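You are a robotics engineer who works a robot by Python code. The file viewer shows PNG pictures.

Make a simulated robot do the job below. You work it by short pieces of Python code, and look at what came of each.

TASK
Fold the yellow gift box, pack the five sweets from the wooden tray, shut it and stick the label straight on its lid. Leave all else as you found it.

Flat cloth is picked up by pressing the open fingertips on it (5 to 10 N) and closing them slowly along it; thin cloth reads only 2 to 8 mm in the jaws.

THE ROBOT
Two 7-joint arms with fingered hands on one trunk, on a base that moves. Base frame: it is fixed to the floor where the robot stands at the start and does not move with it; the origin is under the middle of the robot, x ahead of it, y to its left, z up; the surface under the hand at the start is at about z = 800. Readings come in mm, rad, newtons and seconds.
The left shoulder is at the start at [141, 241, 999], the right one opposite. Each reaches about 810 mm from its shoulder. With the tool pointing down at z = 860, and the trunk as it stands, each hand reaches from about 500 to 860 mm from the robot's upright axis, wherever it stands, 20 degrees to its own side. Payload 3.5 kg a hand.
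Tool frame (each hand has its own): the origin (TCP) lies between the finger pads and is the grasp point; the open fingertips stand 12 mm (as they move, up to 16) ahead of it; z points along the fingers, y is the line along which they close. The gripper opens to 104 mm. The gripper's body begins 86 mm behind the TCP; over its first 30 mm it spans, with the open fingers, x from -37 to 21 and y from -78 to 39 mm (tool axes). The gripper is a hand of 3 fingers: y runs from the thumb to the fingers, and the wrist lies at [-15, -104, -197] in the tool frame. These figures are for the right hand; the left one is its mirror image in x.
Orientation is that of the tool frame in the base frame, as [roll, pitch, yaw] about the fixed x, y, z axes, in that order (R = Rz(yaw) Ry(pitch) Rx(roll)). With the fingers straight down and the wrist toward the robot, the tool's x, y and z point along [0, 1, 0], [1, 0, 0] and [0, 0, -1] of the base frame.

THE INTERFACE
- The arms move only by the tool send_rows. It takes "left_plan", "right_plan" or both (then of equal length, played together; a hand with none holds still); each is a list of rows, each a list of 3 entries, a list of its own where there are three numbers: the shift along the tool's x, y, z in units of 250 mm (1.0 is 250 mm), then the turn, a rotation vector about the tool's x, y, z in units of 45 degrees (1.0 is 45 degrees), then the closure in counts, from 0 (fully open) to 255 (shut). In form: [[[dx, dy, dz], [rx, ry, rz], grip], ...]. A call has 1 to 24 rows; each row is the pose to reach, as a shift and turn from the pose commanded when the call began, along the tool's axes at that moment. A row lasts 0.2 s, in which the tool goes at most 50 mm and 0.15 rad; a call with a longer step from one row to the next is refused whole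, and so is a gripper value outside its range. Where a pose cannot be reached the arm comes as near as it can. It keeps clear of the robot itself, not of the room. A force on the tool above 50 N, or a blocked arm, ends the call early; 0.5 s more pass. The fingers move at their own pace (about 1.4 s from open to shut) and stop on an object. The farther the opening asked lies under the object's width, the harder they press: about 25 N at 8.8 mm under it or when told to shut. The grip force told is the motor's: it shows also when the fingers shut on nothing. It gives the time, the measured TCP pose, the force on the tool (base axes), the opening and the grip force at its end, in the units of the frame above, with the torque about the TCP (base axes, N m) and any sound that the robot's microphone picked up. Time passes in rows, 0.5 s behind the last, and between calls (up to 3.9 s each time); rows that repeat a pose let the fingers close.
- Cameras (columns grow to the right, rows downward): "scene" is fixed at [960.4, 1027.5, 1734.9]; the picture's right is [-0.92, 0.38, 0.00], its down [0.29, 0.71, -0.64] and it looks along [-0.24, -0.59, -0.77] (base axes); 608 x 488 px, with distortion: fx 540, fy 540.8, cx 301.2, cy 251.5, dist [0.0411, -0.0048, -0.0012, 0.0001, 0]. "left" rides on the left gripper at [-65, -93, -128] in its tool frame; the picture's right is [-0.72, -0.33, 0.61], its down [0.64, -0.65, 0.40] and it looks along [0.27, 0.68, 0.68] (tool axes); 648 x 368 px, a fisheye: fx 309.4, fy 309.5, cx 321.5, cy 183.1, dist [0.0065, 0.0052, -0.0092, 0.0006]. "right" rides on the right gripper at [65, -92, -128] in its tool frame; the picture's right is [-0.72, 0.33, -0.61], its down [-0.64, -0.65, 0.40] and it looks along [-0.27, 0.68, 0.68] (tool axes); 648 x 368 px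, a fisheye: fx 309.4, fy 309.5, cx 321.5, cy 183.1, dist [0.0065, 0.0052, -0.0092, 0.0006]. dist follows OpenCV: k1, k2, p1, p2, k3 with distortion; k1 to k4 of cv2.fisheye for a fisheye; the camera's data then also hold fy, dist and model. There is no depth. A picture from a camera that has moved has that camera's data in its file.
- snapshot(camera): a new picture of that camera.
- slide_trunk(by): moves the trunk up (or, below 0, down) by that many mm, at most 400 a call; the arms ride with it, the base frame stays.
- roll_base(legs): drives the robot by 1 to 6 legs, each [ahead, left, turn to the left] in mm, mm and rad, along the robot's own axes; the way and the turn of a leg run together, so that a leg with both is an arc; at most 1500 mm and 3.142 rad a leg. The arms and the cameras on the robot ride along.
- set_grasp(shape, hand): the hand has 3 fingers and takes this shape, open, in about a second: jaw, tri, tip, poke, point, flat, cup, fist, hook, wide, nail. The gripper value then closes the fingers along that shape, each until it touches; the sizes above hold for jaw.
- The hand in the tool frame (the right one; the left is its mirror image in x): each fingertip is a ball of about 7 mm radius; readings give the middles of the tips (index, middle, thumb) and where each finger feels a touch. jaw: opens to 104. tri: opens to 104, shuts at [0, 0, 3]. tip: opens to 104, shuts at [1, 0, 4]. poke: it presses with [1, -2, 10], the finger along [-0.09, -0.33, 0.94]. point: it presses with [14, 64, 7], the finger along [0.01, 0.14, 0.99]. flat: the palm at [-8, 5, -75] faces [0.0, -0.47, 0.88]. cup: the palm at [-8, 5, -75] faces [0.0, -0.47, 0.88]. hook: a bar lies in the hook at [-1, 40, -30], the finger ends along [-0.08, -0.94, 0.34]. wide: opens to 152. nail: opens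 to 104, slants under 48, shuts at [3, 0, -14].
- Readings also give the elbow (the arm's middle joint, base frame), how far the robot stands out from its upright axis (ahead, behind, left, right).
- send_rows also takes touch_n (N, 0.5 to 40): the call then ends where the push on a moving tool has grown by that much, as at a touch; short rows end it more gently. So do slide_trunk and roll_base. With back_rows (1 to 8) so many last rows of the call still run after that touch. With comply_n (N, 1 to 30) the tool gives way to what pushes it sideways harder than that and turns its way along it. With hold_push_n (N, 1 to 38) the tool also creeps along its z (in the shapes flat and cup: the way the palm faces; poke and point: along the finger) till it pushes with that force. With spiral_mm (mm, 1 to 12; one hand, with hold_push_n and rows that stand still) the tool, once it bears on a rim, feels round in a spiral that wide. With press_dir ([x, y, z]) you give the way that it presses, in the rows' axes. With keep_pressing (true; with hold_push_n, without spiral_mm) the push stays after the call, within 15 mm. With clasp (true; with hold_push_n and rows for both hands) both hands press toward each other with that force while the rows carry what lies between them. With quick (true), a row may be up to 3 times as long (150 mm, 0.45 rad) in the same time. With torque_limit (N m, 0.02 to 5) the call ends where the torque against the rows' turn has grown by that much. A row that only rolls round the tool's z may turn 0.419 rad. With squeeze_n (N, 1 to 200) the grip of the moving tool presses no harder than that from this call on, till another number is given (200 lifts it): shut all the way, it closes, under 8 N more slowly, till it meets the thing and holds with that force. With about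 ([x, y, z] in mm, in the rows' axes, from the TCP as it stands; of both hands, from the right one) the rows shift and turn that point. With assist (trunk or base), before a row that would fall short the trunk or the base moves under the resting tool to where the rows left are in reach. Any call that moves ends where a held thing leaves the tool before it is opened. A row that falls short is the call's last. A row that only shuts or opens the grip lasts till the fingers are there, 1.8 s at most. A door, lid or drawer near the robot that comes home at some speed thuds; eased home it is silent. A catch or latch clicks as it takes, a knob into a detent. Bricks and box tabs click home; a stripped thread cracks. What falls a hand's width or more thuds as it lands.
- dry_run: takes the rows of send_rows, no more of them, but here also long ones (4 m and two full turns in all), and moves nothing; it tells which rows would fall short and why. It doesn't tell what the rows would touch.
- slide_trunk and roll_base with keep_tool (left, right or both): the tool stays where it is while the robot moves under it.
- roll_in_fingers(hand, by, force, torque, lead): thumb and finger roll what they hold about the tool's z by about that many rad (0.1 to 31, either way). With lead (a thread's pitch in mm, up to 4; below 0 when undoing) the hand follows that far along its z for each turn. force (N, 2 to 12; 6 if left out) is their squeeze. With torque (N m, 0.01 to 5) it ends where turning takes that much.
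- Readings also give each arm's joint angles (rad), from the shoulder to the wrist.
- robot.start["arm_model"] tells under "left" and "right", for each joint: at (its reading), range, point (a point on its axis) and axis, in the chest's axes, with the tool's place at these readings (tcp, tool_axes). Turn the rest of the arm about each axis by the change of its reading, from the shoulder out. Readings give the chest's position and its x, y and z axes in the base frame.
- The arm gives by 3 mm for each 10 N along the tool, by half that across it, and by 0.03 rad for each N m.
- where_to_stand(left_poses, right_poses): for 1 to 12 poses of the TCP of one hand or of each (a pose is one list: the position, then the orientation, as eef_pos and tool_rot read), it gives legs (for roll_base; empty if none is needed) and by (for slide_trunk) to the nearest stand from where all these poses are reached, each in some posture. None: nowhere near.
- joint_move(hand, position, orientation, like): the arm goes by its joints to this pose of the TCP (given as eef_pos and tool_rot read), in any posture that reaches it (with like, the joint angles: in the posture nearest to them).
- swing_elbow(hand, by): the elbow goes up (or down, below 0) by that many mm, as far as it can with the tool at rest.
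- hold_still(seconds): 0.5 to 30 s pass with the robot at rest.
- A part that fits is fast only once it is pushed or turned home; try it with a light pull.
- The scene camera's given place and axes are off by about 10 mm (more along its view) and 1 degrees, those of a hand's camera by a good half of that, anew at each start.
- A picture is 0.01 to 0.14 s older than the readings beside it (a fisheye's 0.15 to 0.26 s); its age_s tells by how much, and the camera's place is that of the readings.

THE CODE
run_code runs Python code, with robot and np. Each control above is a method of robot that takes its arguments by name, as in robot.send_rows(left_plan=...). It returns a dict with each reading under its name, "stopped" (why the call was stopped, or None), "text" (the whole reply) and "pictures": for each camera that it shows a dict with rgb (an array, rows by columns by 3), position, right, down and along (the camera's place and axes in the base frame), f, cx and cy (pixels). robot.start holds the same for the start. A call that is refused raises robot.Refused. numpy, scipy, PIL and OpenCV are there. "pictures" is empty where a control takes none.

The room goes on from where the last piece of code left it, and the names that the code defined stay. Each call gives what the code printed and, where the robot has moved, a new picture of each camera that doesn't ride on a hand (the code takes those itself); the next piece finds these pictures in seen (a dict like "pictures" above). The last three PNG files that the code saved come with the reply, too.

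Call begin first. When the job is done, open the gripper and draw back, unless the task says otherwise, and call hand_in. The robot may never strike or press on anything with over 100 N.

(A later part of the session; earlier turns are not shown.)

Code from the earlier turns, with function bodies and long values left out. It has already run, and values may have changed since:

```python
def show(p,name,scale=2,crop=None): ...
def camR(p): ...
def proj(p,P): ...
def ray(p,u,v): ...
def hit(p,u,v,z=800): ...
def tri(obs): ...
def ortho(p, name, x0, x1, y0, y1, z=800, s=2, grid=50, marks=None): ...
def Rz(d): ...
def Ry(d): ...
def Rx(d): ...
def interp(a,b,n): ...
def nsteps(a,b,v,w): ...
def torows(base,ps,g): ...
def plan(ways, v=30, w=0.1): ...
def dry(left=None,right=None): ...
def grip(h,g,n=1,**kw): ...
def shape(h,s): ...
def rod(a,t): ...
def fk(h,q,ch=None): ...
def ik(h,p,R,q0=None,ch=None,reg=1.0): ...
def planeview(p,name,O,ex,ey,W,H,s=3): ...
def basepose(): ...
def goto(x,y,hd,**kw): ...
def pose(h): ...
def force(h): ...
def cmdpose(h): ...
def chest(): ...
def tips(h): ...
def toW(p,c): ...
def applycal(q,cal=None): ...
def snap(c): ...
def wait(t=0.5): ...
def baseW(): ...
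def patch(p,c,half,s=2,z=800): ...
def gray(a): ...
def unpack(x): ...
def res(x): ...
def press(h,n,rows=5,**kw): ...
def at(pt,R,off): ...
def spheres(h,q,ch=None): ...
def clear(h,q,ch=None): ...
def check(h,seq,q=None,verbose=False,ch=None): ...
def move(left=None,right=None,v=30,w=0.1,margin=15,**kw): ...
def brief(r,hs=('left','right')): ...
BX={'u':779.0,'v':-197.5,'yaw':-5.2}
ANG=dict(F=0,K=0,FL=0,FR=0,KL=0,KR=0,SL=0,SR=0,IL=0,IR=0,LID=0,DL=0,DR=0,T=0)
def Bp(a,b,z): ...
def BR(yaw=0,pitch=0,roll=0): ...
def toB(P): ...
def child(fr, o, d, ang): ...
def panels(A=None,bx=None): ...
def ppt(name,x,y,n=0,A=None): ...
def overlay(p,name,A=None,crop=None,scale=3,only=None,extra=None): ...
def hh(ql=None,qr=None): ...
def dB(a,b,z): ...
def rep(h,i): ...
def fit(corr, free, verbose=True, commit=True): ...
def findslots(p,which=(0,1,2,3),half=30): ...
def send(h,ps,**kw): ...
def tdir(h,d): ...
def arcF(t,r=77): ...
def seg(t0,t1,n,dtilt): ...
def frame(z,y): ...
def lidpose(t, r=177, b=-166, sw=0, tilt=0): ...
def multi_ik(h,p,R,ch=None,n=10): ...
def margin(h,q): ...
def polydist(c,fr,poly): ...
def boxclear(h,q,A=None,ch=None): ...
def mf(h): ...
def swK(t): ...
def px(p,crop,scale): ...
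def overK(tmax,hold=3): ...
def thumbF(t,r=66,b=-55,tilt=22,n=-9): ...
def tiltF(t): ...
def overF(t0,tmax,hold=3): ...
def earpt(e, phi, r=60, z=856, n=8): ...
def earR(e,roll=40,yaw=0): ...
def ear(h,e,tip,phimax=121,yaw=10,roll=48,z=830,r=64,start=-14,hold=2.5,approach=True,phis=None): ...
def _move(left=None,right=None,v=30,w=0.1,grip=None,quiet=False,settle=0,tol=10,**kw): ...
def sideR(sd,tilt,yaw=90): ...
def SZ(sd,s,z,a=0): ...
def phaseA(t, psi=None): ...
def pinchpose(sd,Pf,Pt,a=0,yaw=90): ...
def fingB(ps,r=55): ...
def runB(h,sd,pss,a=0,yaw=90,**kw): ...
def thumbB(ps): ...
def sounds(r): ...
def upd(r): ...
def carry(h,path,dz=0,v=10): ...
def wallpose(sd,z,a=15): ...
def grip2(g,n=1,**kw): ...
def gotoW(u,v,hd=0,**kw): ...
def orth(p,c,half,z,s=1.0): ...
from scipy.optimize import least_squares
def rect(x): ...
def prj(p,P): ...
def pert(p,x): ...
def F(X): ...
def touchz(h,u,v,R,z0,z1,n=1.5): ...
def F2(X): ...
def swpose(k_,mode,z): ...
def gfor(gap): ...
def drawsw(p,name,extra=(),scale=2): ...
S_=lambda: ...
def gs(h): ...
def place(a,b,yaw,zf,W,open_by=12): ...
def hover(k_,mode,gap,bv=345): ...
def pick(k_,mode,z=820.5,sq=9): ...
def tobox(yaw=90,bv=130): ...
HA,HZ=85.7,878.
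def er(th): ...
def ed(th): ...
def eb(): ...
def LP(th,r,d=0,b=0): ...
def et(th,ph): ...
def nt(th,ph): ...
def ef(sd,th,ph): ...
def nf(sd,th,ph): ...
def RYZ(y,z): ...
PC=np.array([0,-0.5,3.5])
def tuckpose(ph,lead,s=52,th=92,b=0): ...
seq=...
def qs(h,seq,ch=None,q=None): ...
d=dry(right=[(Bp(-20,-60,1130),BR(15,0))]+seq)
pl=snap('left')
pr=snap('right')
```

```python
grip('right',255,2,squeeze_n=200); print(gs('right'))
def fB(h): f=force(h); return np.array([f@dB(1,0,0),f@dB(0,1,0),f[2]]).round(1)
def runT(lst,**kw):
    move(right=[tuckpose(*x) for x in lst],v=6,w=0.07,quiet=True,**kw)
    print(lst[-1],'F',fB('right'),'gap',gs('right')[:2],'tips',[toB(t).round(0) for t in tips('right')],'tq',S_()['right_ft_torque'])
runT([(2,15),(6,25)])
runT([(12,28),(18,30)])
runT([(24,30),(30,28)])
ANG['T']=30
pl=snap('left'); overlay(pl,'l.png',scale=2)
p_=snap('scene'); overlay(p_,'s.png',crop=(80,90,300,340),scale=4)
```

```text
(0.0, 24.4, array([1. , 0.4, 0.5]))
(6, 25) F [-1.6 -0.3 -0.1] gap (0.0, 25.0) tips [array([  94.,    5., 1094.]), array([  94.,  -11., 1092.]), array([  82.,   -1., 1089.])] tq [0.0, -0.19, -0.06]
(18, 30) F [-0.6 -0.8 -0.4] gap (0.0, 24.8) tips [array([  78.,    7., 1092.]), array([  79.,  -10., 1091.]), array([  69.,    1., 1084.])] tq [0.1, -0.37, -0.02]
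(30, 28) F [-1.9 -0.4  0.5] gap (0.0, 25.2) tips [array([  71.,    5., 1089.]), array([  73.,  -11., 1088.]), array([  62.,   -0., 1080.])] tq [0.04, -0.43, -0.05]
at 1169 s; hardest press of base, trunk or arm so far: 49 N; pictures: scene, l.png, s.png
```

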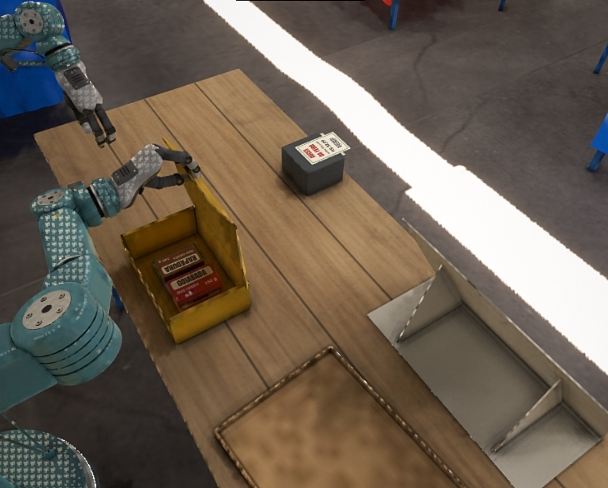

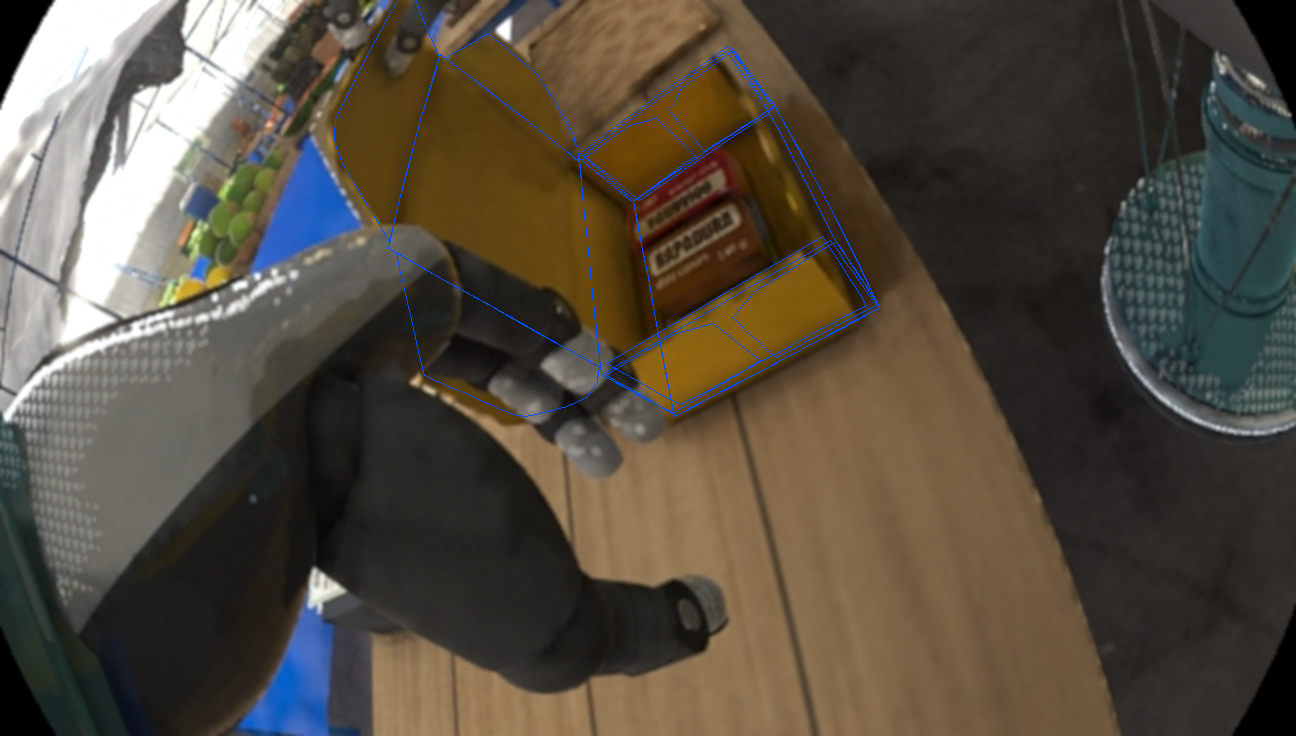

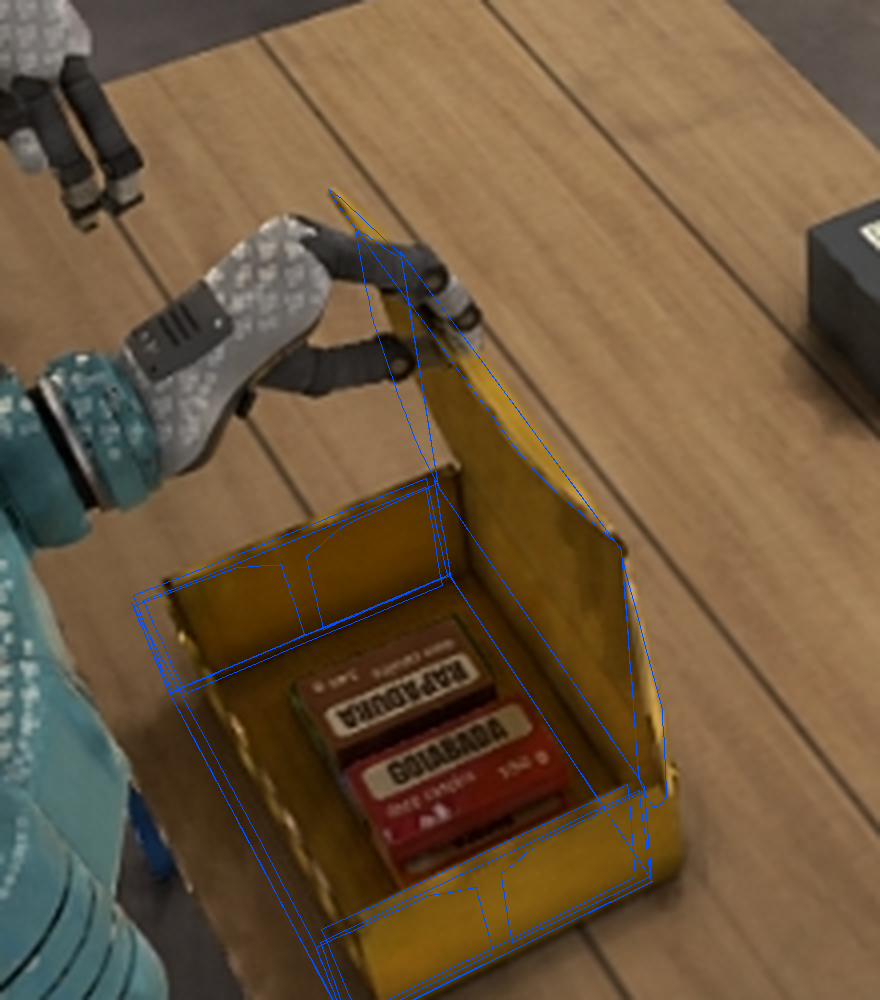

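```python
def sp(x,y,crop=(80,90),sc=4): return (crop[0]+(x+.5)/sc-.5,crop[1]+(y+.5)/sc-.5)
d1=hit(p_,*sp(681,866),801)-hit(p_,*sp(651,878),801); d2=hit(p_,*sp(166,581),879)-hit(p_,*sp(135,595),879); d3=hit(p_,*sp(458,464),879)-hit(p_,*sp(430,478),879)
print(d1,d2,d3)
BX['u']+=np.mean([d1[0],d2[0],d3[0]]); BX['v']+=np.mean([d1[1],d2[1],d3[1]])
print(BX,[toB(t).round(0) for t in tips('right')])
# keep the pinch where it is: find lid angle
Pc=pose('right')[0]+pose('right')[1]@PC
s=least_squares(lambda x:(LP(x[0],161)+52*et(x[0],x[1])-Pc)[[0,2]],[88,25]); print(s.x,s.fun)
ANG['LID']=90-s.x[0]+2; ANG['T']=s.x[1]
overlay(p_,'s.png',crop=(80,90,300,360),scale=4)
```

```text
[-16.6   1.6   0. ] [-17.  -1.   0.] [-17.6  -1.9  -0. ]
{'u': np.float64(951.827079863987), 'v': np.float64(123.83859408302355), 'yaw': np.float64(179.79697883589455)} [array([  54.,    4., 1089.]), array([  55.,  -12., 1088.]), array([  45.,   -1., 1080.])]
[86.4 24.6] [-0. -0.]
at 1169 s; hardest press of base, trunk or arm so far: 49 N; pictures: s.png
```

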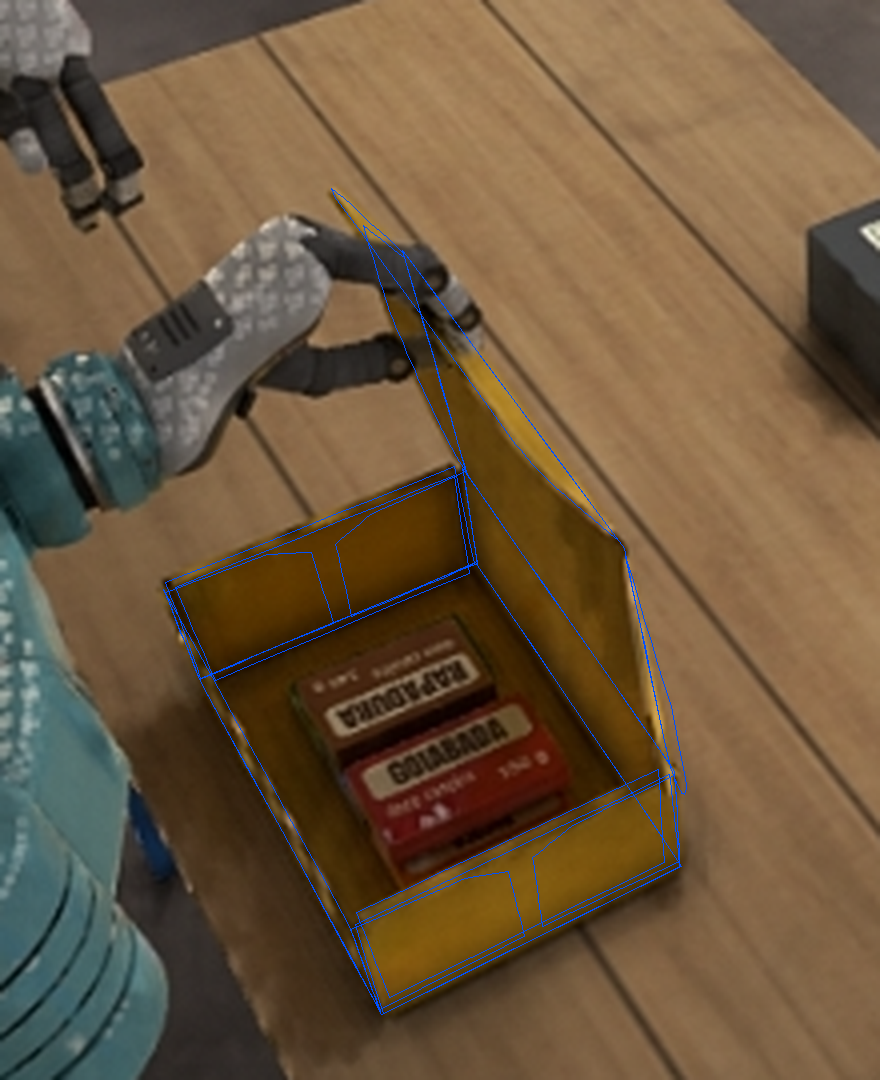

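```python
def runT(lst,th=87,**kw):
    move(right=[tuckpose(x[0],x[1],52,th) for x in lst],v=6,w=0.07,quiet=True,**kw)
    print(lst[-1],'F',fB('right'),'gap',gs('right')[:2],'tips',[toB(t).round(0) for t in tips('right')],'tq',S_()['right_ft_torque'])
runT([(30,24),(37,20)])
runT([(45,16),(55,12)])
runT([(65,7),(75,2)])
runT([(85,-4),(92,-8),(98,-12)])
ANG['LID']=5; ANG['T']=98
pl=snap('left'); overlay(pl,'l.png',scale=2)
p_=snap('scene'); overlay(p_,'s.png',crop=(80,90,300,360),scale=4)
```

```text
(37, 20) F [ 0.1 -0.8  1.5] gap (0.0, 24.9) tips [array([  47.,    7., 1086.]), array([  48.,  -10., 1084.]), array([  40.,    1., 1076.])] tq [0.0, -0.35, 0.0]
(55, 12) F [-1.7  1.1  6.6] gap (0.0, 25.1) tips [array([  33.,    7., 1075.]), array([  33.,  -12., 1076.]), array([  27.,    1., 1065.])] tq [0.01, -0.06, 0.04]
(75, 2) F [-0.8  1.   5.6] gap (0.0, 25.3) tips [array([  27.,    6., 1056.]), array([  27.,  -11., 1056.]), array([  24.,    0., 1044.])] tq [-0.01, 0.09, 0.01]
(98, -12) F [-1.4  0.2  6. ] gap (0.0, 24.9) tips [array([  24.,    7., 1034.]), array([  23.,  -10., 1034.]), array([  24.,    1., 1022.])] tq [-0.01, 0.16, 0.03]
at 1174 s; hardest press of base, trunk or arm so far: 49 N; pictures: scene, l.png, s.png
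```

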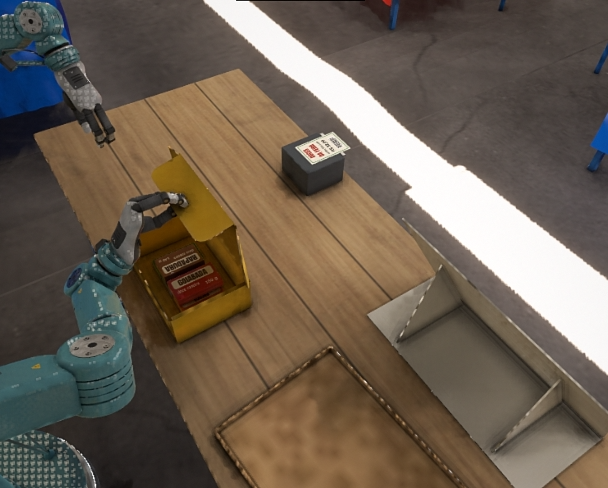

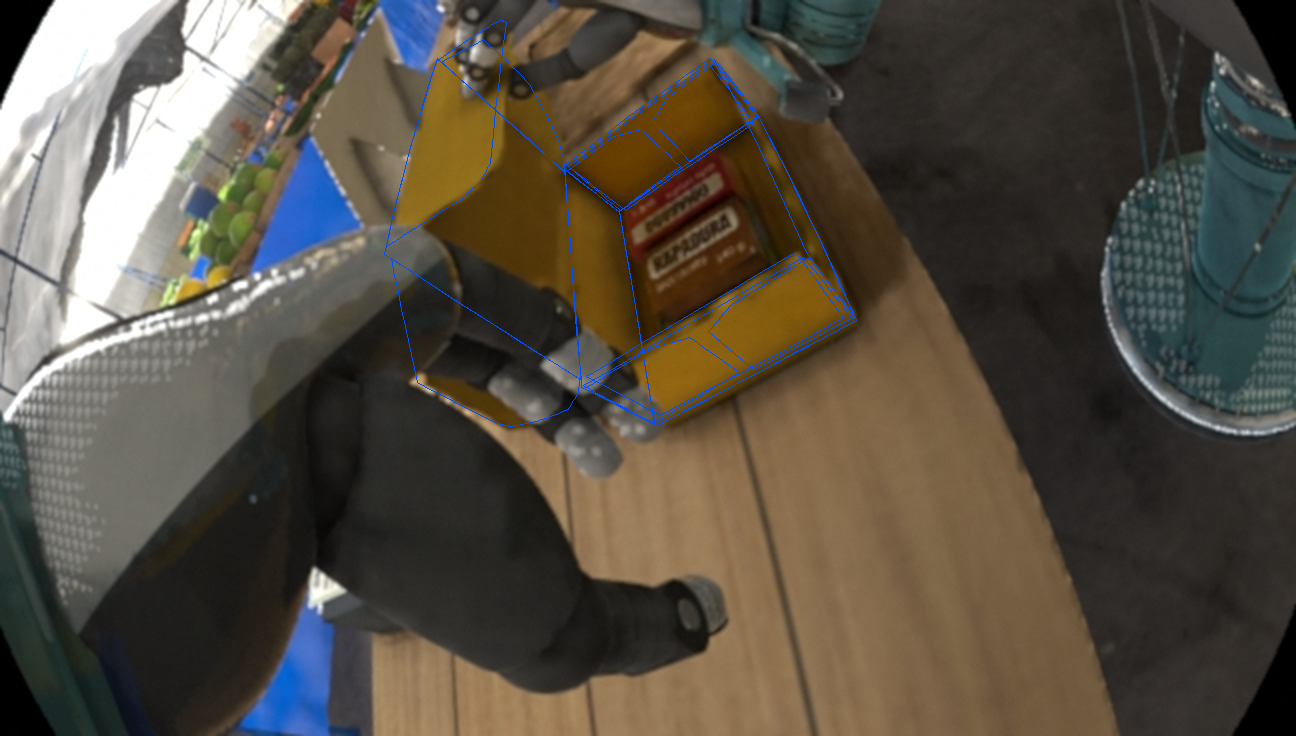

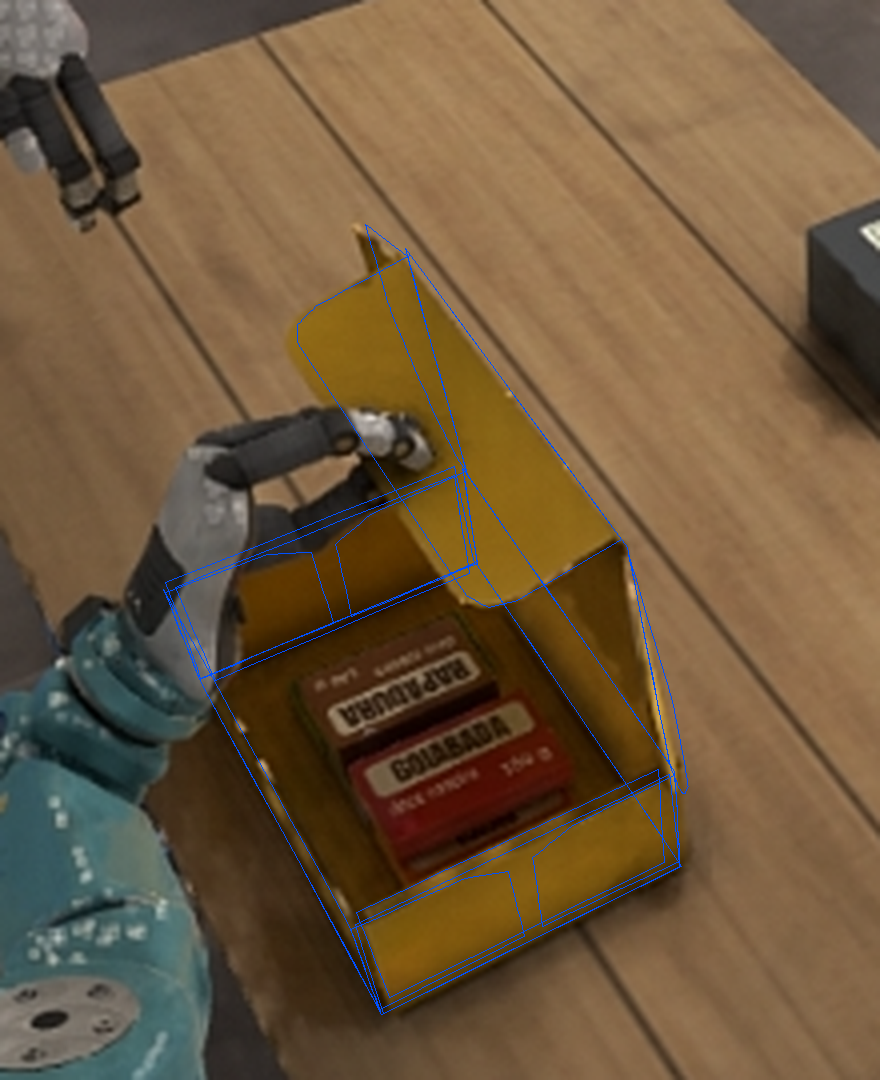

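```python
runT([(88,-8),(78,-4),(72,0)],th=89)
grip('right',gfor(30),2,squeeze_n=15)
move(right=tuckpose(72,0,120,89),v=20,quiet=True)
move(right=(Bp(-90,-150,1040),BR(40)),v=45,w=0.14,quiet=True); wait(0.5)
ANG['LID']=2; ANG['T']=68; ANG['DR']=20
pl=snap('left'); overlay(pl,'l.png',scale=2)
pr=snap('right'); overlay(pr,'r.png',scale=2)
p_=snap('scene'); overlay(p_,'s.png',crop=(80,90,300,360),scale=4)
```

```text
(72, 0) F [0.2 2.9 1.4] gap (0.0, 25.3) tips [array([  36.,    6., 1055.]), array([  36.,  -12., 1056.]), array([  32.,   -0., 1044.])] tq [0.01, 0.02, 0.05]
at 1182 s; hardest press of base, trunk or arm so far: 49 N; pictures: scene, l.png, r.png, s.png
```

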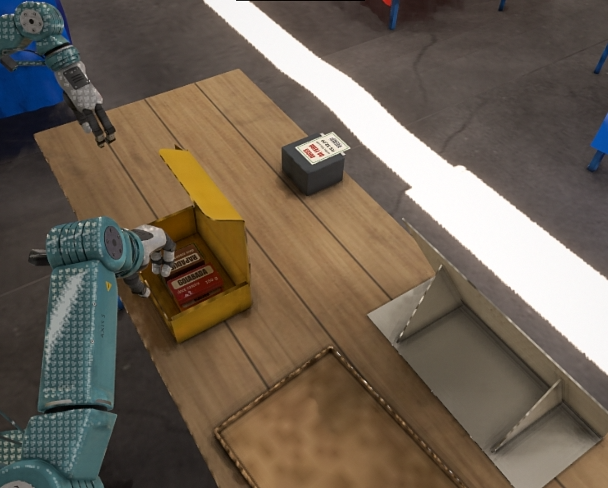

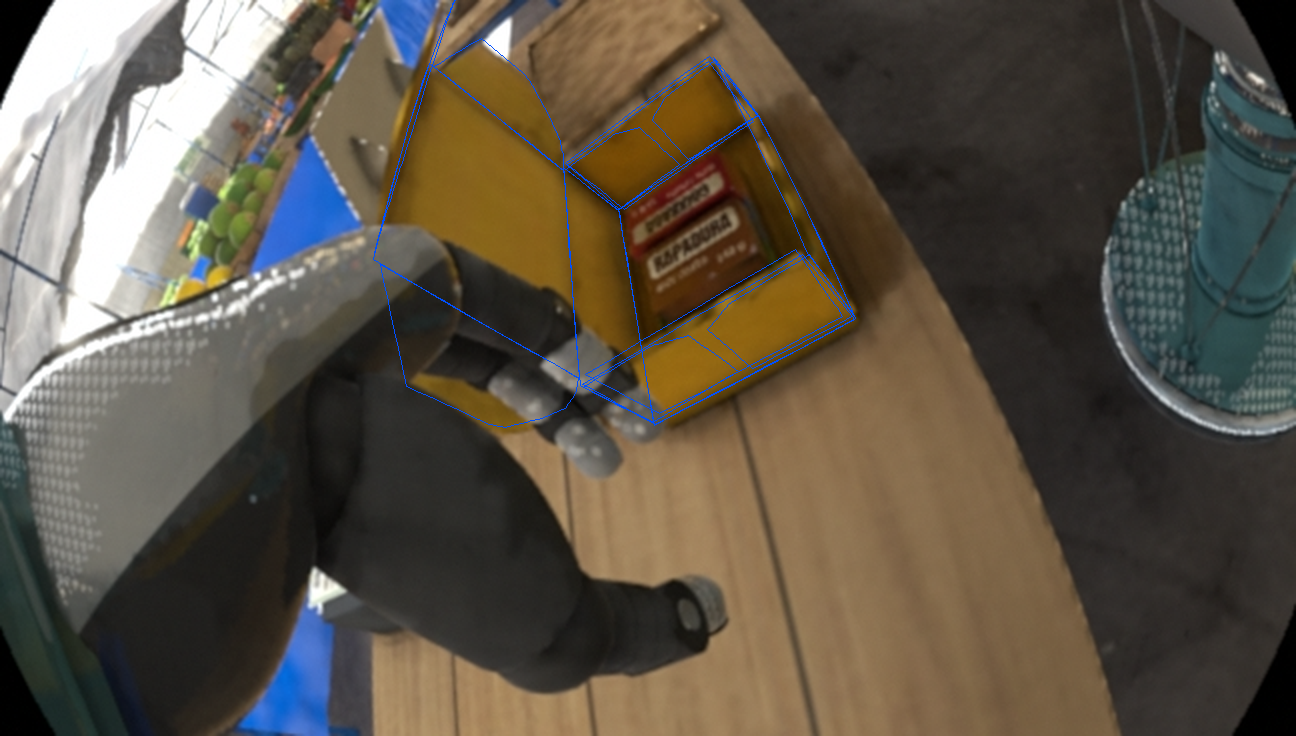

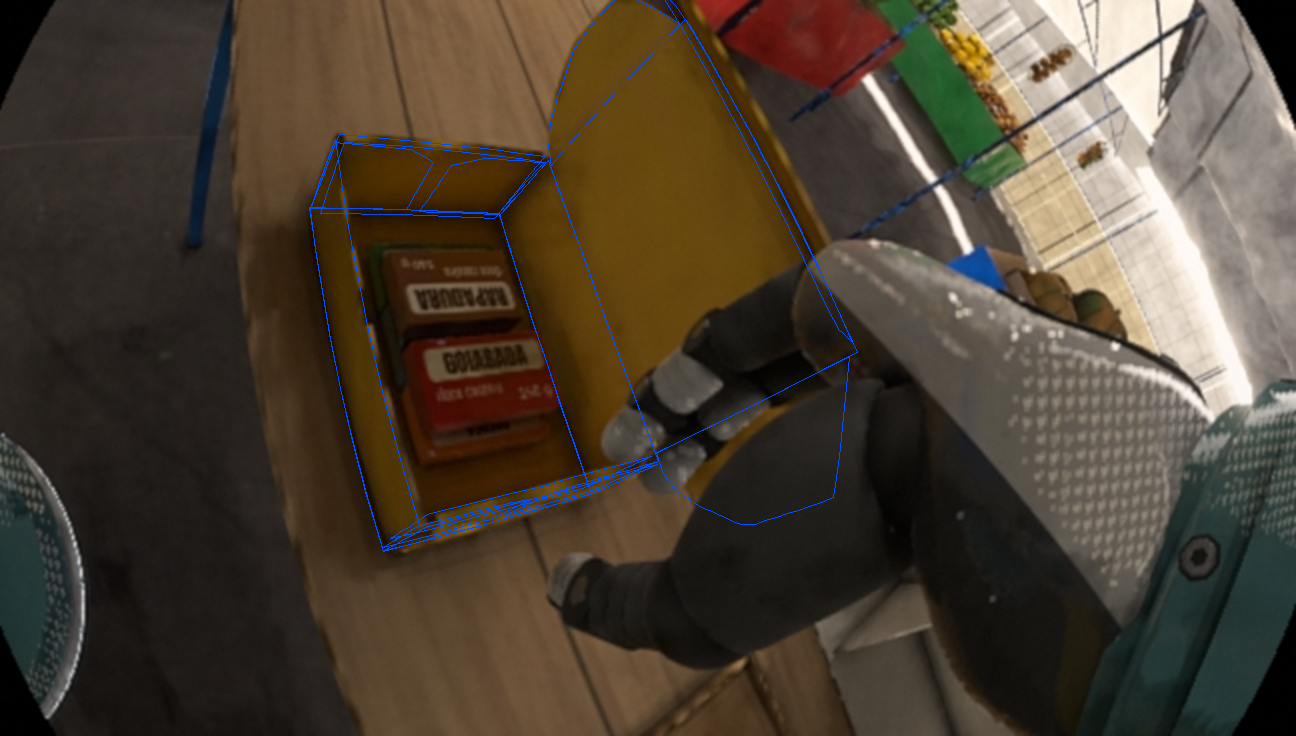

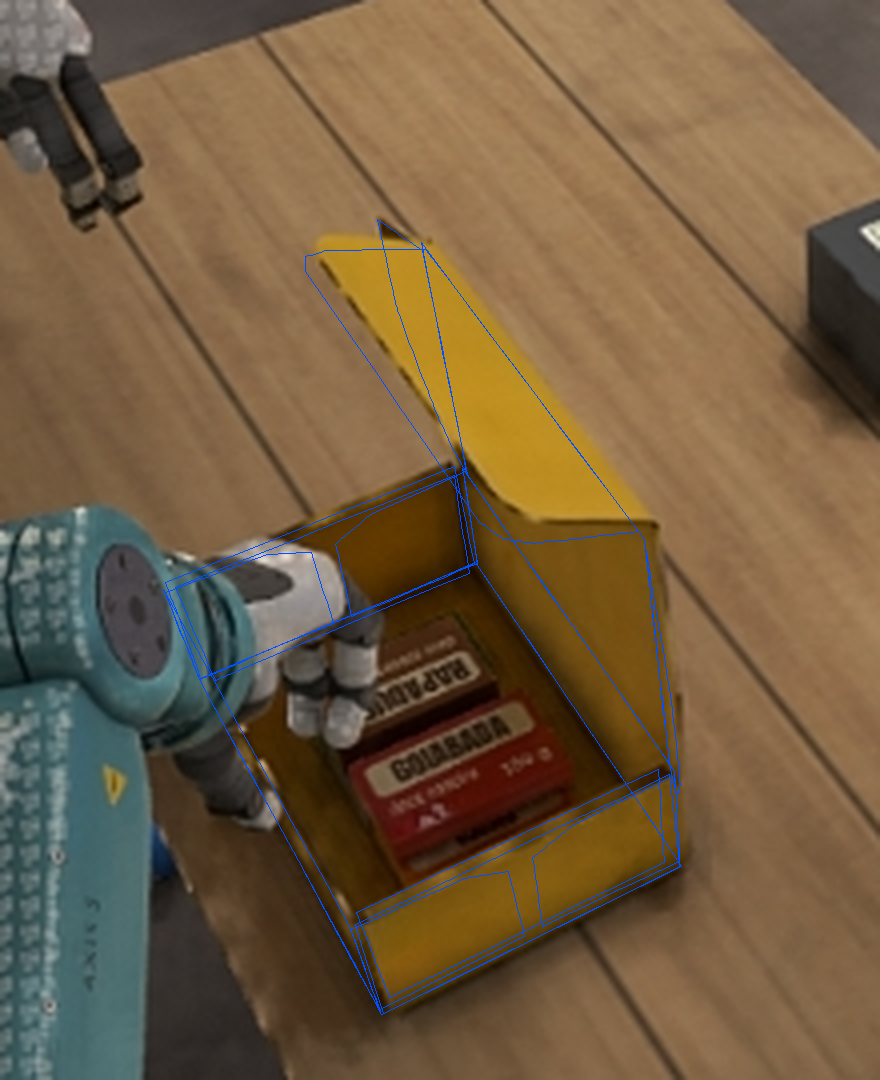

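```python
ANG['LID']=1; ANG['T']=64
def flappose(sd,ph,ha,d=50,r=110,th=92):
    R=RYZ(nf(sd,th,ha),-ef(sd,th,ha)); return LP(th,r,0,sd*116.5)+d*ef(sd,th,ph)-R@PC,R
def fseq(sd,p0): return [flappose(sd,p0,p0+5,120),flappose(sd,p0,p0+5),flappose(sd,20,40),flappose(sd,45,52),flappose(sd,70,62),flappose(sd,96,70),flappose(sd,66,62),flappose(sd,66,62,130)]
qs('right',fseq(-1,20)); qs('left',fseq(1,0))
d=dry(left=fseq(1,0),right=fseq(-1,20))
print(check('right',fseq(-1,20))[0],check('left',fseq(1,0))[0])
```

```text
[  47. -233.  989.] [0.68, 0.83, -0.42, 1.72, 1.26, -0.27, 1.27] [0. 0.]
[  71. -167.  989.] [0.73, 0.56, -0.37, 1.68, 0.92, -0.41, 1.4] [0. 0.]
[  71. -166.  989.] [0.58, 0.2, -0.12, 1.84, 0.3, -0.64, 1.56] [0. 0.]
[  52. -154.  989.] [0.48, -0.1, -0.07, 1.97, -0.13, -0.71, 1.6] [0. 0.]
[  40. -136.  990.] [0.42, -0.38, -0.08, 1.98, -0.54, -0.64, 1.65] [0. 0.]
[  37. -113.  990.] [0.42, -0.39, -0.23, 1.9, -1.01, -0.73, 2.06] [0. 0.]
[  41. -139.  990.] [0.46, -0.16, -0.22, 1.98, -0.62, -0.77, 1.94] [0. 0.]
[ -32. -171.  992.] [0.25, -0.06, -0.23, 2.28, -0.53, -0.86, 1.89] [0. 0.]
[ 90. 240. 988.] [1.22, 0.78, -0.98, 1.03, 2.75, -0.7, -0.03] [0. 0.]
[ 90. 170. 988.] [1.22, 0.73, -1.03, 1.19, 2.72, -0.5, 0.01] [0. 0.]
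[ 71. 166. 989.] [1.07, 0.83, -1.07, 1.83, 2.82, 0.65, -0.14] [0. 0.]
[ 52. 154. 989.] [1.03, 0.72, -1.07, 1.96, 2.74, 1.05, -0.19] [0. 0.]
[ 40. 136. 990.] [1.01, 0.56, -1.1, 1.97, 2.64, 1.35, -0.25] [0. 0.]
[ 37. 113. 990.] [1.03, 0.39, -1.13, 1.89, 2.54, 1.55, -0.29] [0. 0.]
[ 41. 139. 990.] [1.02, 0.57, -1.09, 1.97, 2.64, 1.34, -0.25] [0. 0.]
[-32. 171. 992.] [0.9, 0.75, -1.1, 2.28, 2.61, 1.46, -0.24] [0. 0.]
every row is in reach
left fingertips at the last pose, as now bent (base frame): [[964.0, 103.0, 997.0], [965.0, 103.0, 980.0], [983.0, 157.0, 991.0]]
right fingertips at the last pose, as now bent (base frame): [[900.0, 481.0, 997.0], [901.0, 480.0, 981.0], [930.0, 444.0, 993.0]]
(np.float64(98.12881230996652), 'fore/tray') (np.float64(131.48337483230108), 'fore/table')
at 1182 s; hardest press of base, trunk or arm so far: 49 N; pictures: scene
```

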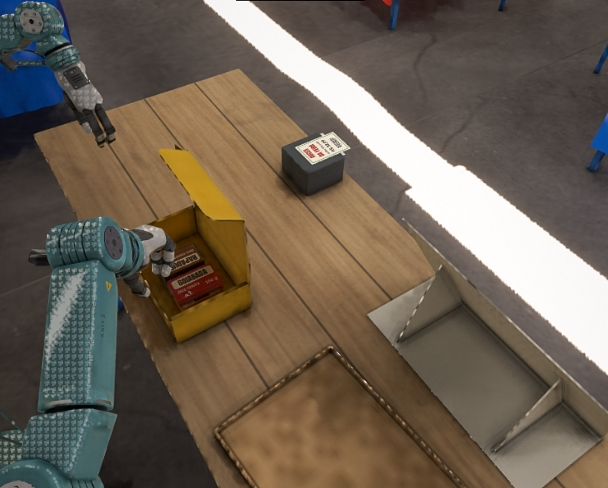

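```python
grip('right',gfor(50),1); grip('left',gfor(50),1)
move(right=(Bp(-70,-230,1020),BR(50)),left=(Bp(-50,270,1010),BR(-60)),v=40,w=0.14,quiet=True)
Pr,Rr_=flappose(-1,20,25,150); Pl,Rl=flappose(1,0,25,150); Pl=Pl+dB(-50,0,0)
move(right=(Pr,Rr_),left=(Pl,Rl),v=35,w=0.14,quiet=True)
move(right=flappose(-1,20,25,100),left=flappose(1,2,8,100),v=25,w=0.1,quiet=True); wait(0.5)
print(S_()['left_joint angles'],S_()['right_joint angles'],toW(S_()['left_elbow']) if True else 0,toW(S_()['right_elbow']))
pl=snap('left'); overlay(pl,'l.png',scale=2)
pr=snap('right'); overlay(pr,'r.png',scale=2)
p_=snap('scene'); overlay(p_,'s.png',crop=(80,90,300,360),scale=4)
```

```text
Traceback (most recent call last):
  File "code140", line 6, in <module>
    print(S_()['left_joint angles'],S_()['right_joint angles'],toW(S_()['left_elbow']) if True else 0,toW(S_()['right_elbow']))
                                                               ~~~^^^^^^^^^^^^^^^^^^^^
TypeError: toW() missing 1 required positional argument: 'c'
at 1190 s; hardest press of base, trunk or arm so far: 49 N; pictures: scene
```

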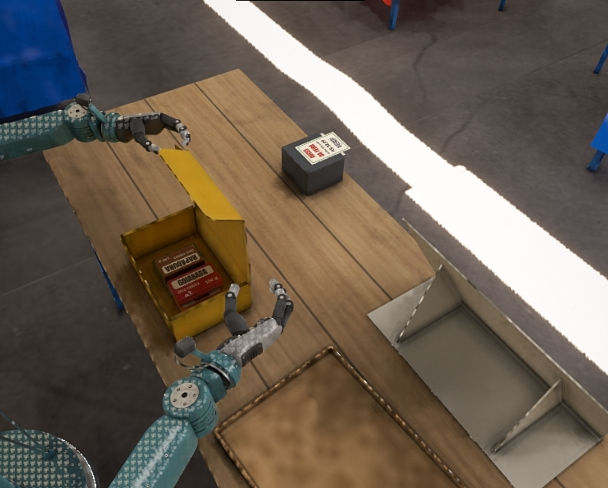

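```python
print(S_()['left_joint angles'],S_()['right_joint angles'],S_()['left_elbow'],S_()['right_elbow'])
move(right=flappose(-1,20,25,50),left=flappose(1,2,8,50),v=15,w=0.1,quiet=True); wait(0.5)
print(fB('left'),fB('right'))
pl=snap('left'); overlay(pl,'l.png',scale=2)
pr=snap('right'); overlay(pr,'r.png',scale=2)
p_=snap('scene'); overlay(p_,'s.png',crop=(80,90,300,360),scale=4)
```

```text
[1.049, 0.735, -0.695, 1.197, 2.375, -0.592, 0.201] [1.073, 1.023, -1.047, 1.71, 2.588, 0.119, 0.208] [1310.4, -75.9, 970.7] [1189.8, 829.5, 1006.7]
[ 0.1  0.8 -0.3] [ 0.9  0.6 -1.3]
at 1191 s; hardest press of base, trunk or arm so far: 49 N; pictures: scene, l.png, r.png, s.png
```

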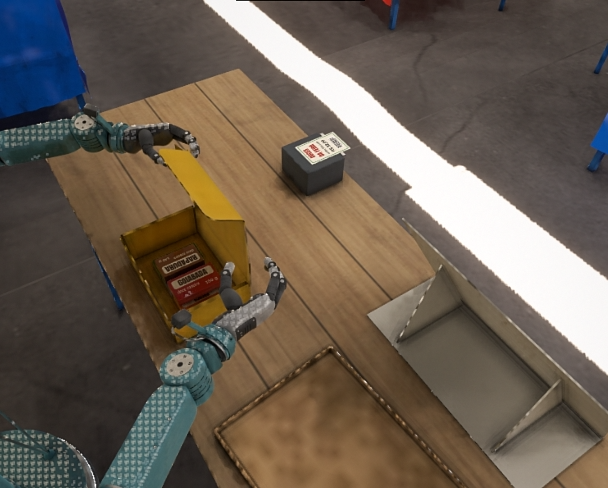

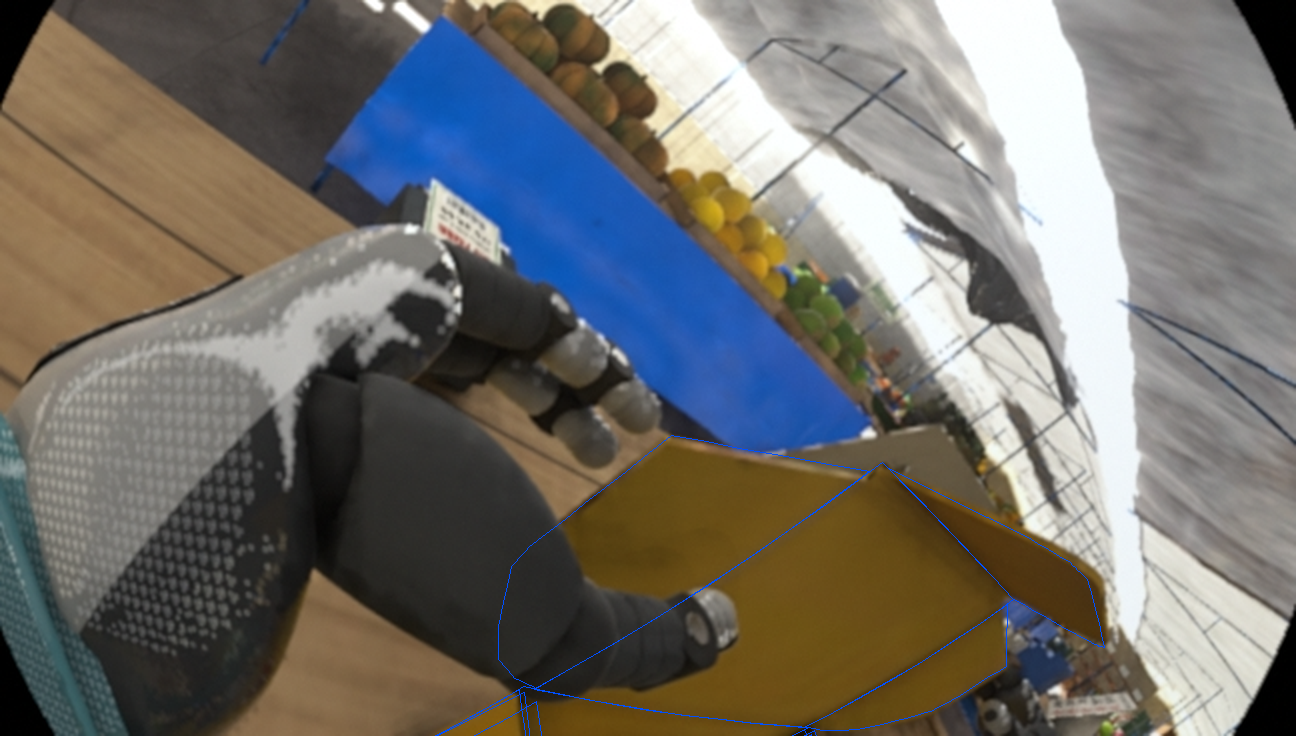

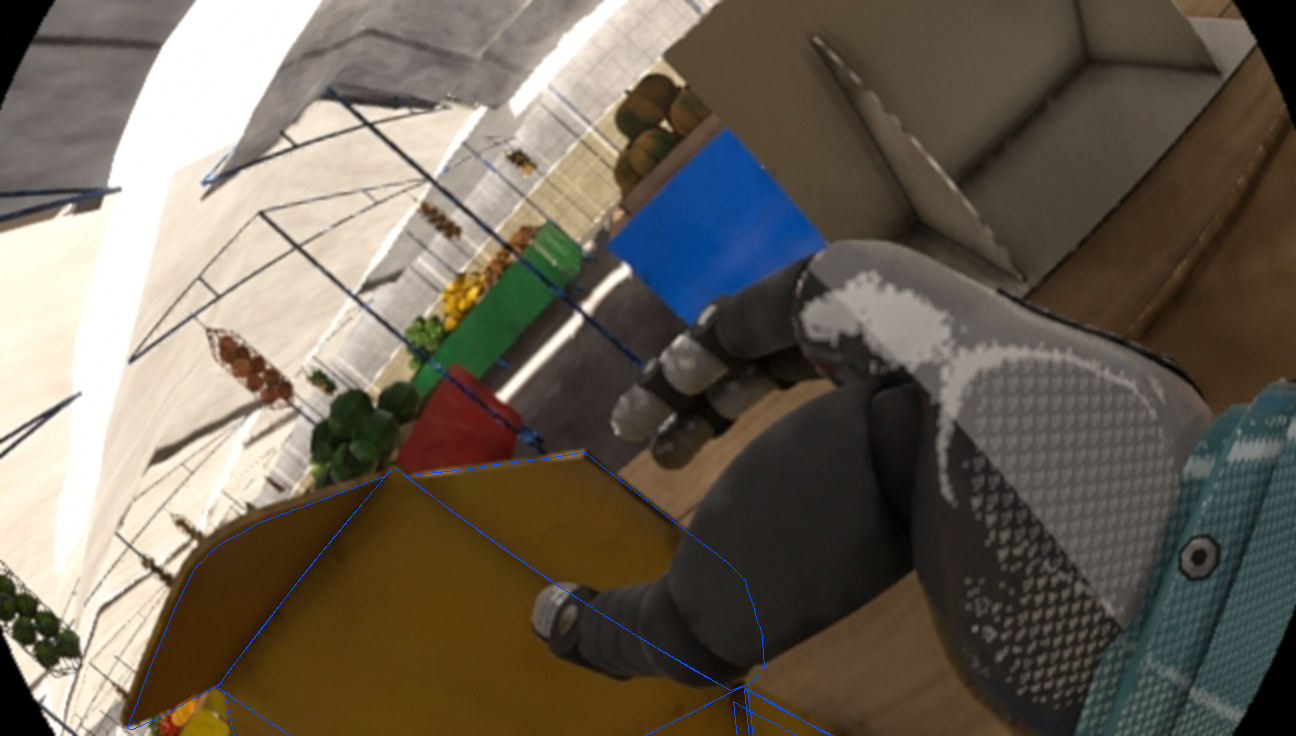

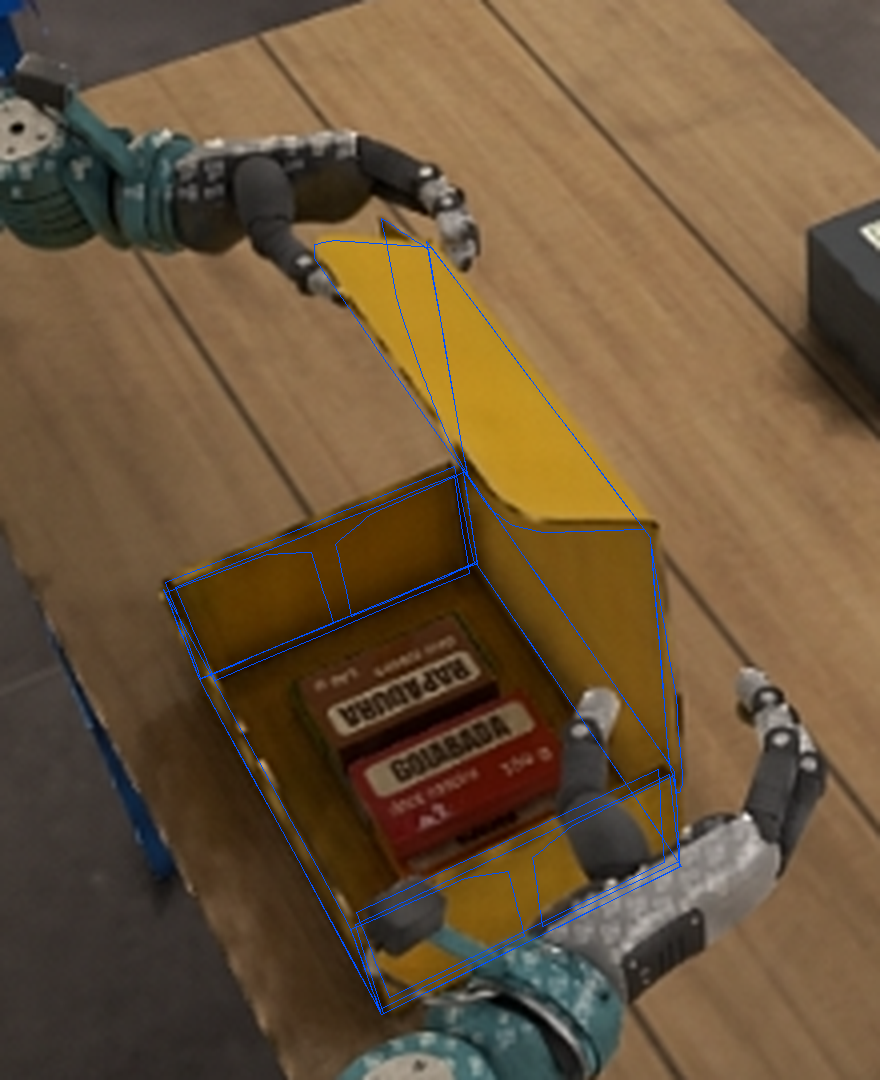

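```python
grip('right',gfor(12),1); grip('left',gfor(12),1)
grip('right',255,2,squeeze_n=200); grip('left',255,2,squeeze_n=200)
print(fB('left'),fB('right'))
def runF(L,Rr,**kw):
    move(left=[flappose(1,*x) for x in L],right=[flappose(-1,*x) for x in Rr],v=5,w=0.06,quiet=True,**kw)
    for h in ['left','right']: print(h,(L if h=='left' else Rr)[-1],'F',fB(h),'tq',S_()[h+'_ft_torque'],[toB(t).round(0).tolist() for t in tips(h)])
runF([(5,18),(12,30)],[(20,26),(21,28)])
runF([(17,35),(23,41)],[(22,32),(25,38)])
runF([(30,46),(37,50),(45,54)],[(31,45),(37,50),(45,54)])
ANG['DL']=45; ANG['DR']=45; ANG['LID']=0
pl=snap('left'); overlay(pl,'l.png',scale=2)
pr=snap('right'); overlay(pr,'r.png',scale=2)
p_=snap('scene'); overlay(p_,'s.png',crop=(80,90,300,360),scale=4)
```

```text
[ 1.4 -0.1 -0.2] [-0.3 -0.1  0.5]
left (12, 30) F [-0.4  2.4 -0.8] tq [0.02, -0.07, -0.08] [[87.0, 167.0, 996.0], [87.0, 169.0, 979.0], [76.0, 164.0, 990.0]]
right (21, 28) F [-0.5 -2.1  0.6] tq [0.01, -0.03, 0.04] [[79.0, -166.0, 995.0], [78.0, -167.0, 979.0], [69.0, -162.0, 990.0]]
left (23, 41) F [-1.1 -0.2 -0.9] tq [0.02, -0.04, -0.11] [[76.0, 165.0, 996.0], [75.0, 166.0, 980.0], [66.0, 160.0, 991.0]]
right (25, 38) F [-1.3 -0.2  3.3] tq [-0.01, 0.02, 0.06] [[74.0, -166.0, 994.0], [74.0, -167.0, 978.0], [65.0, -160.0, 989.0]]
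left (45, 54) F [-0.7  3.8  0.8] tq [0.02, 0.04, 0.01] [[59.0, 159.0, 995.0], [57.0, 160.0, 979.0], [50.0, 152.0, 990.0]]
right (45, 54) F [-0.7 -3.1  4.3] tq [-0.03, 0.06, -0.02] [[57.0, -159.0, 995.0], [56.0, -159.0, 979.0], [48.0, -150.0, 991.0]]
at 1203 s; hardest press of base, trunk or arm so far: 49 N; pictures: scene, l.png, r.png, s.png
```

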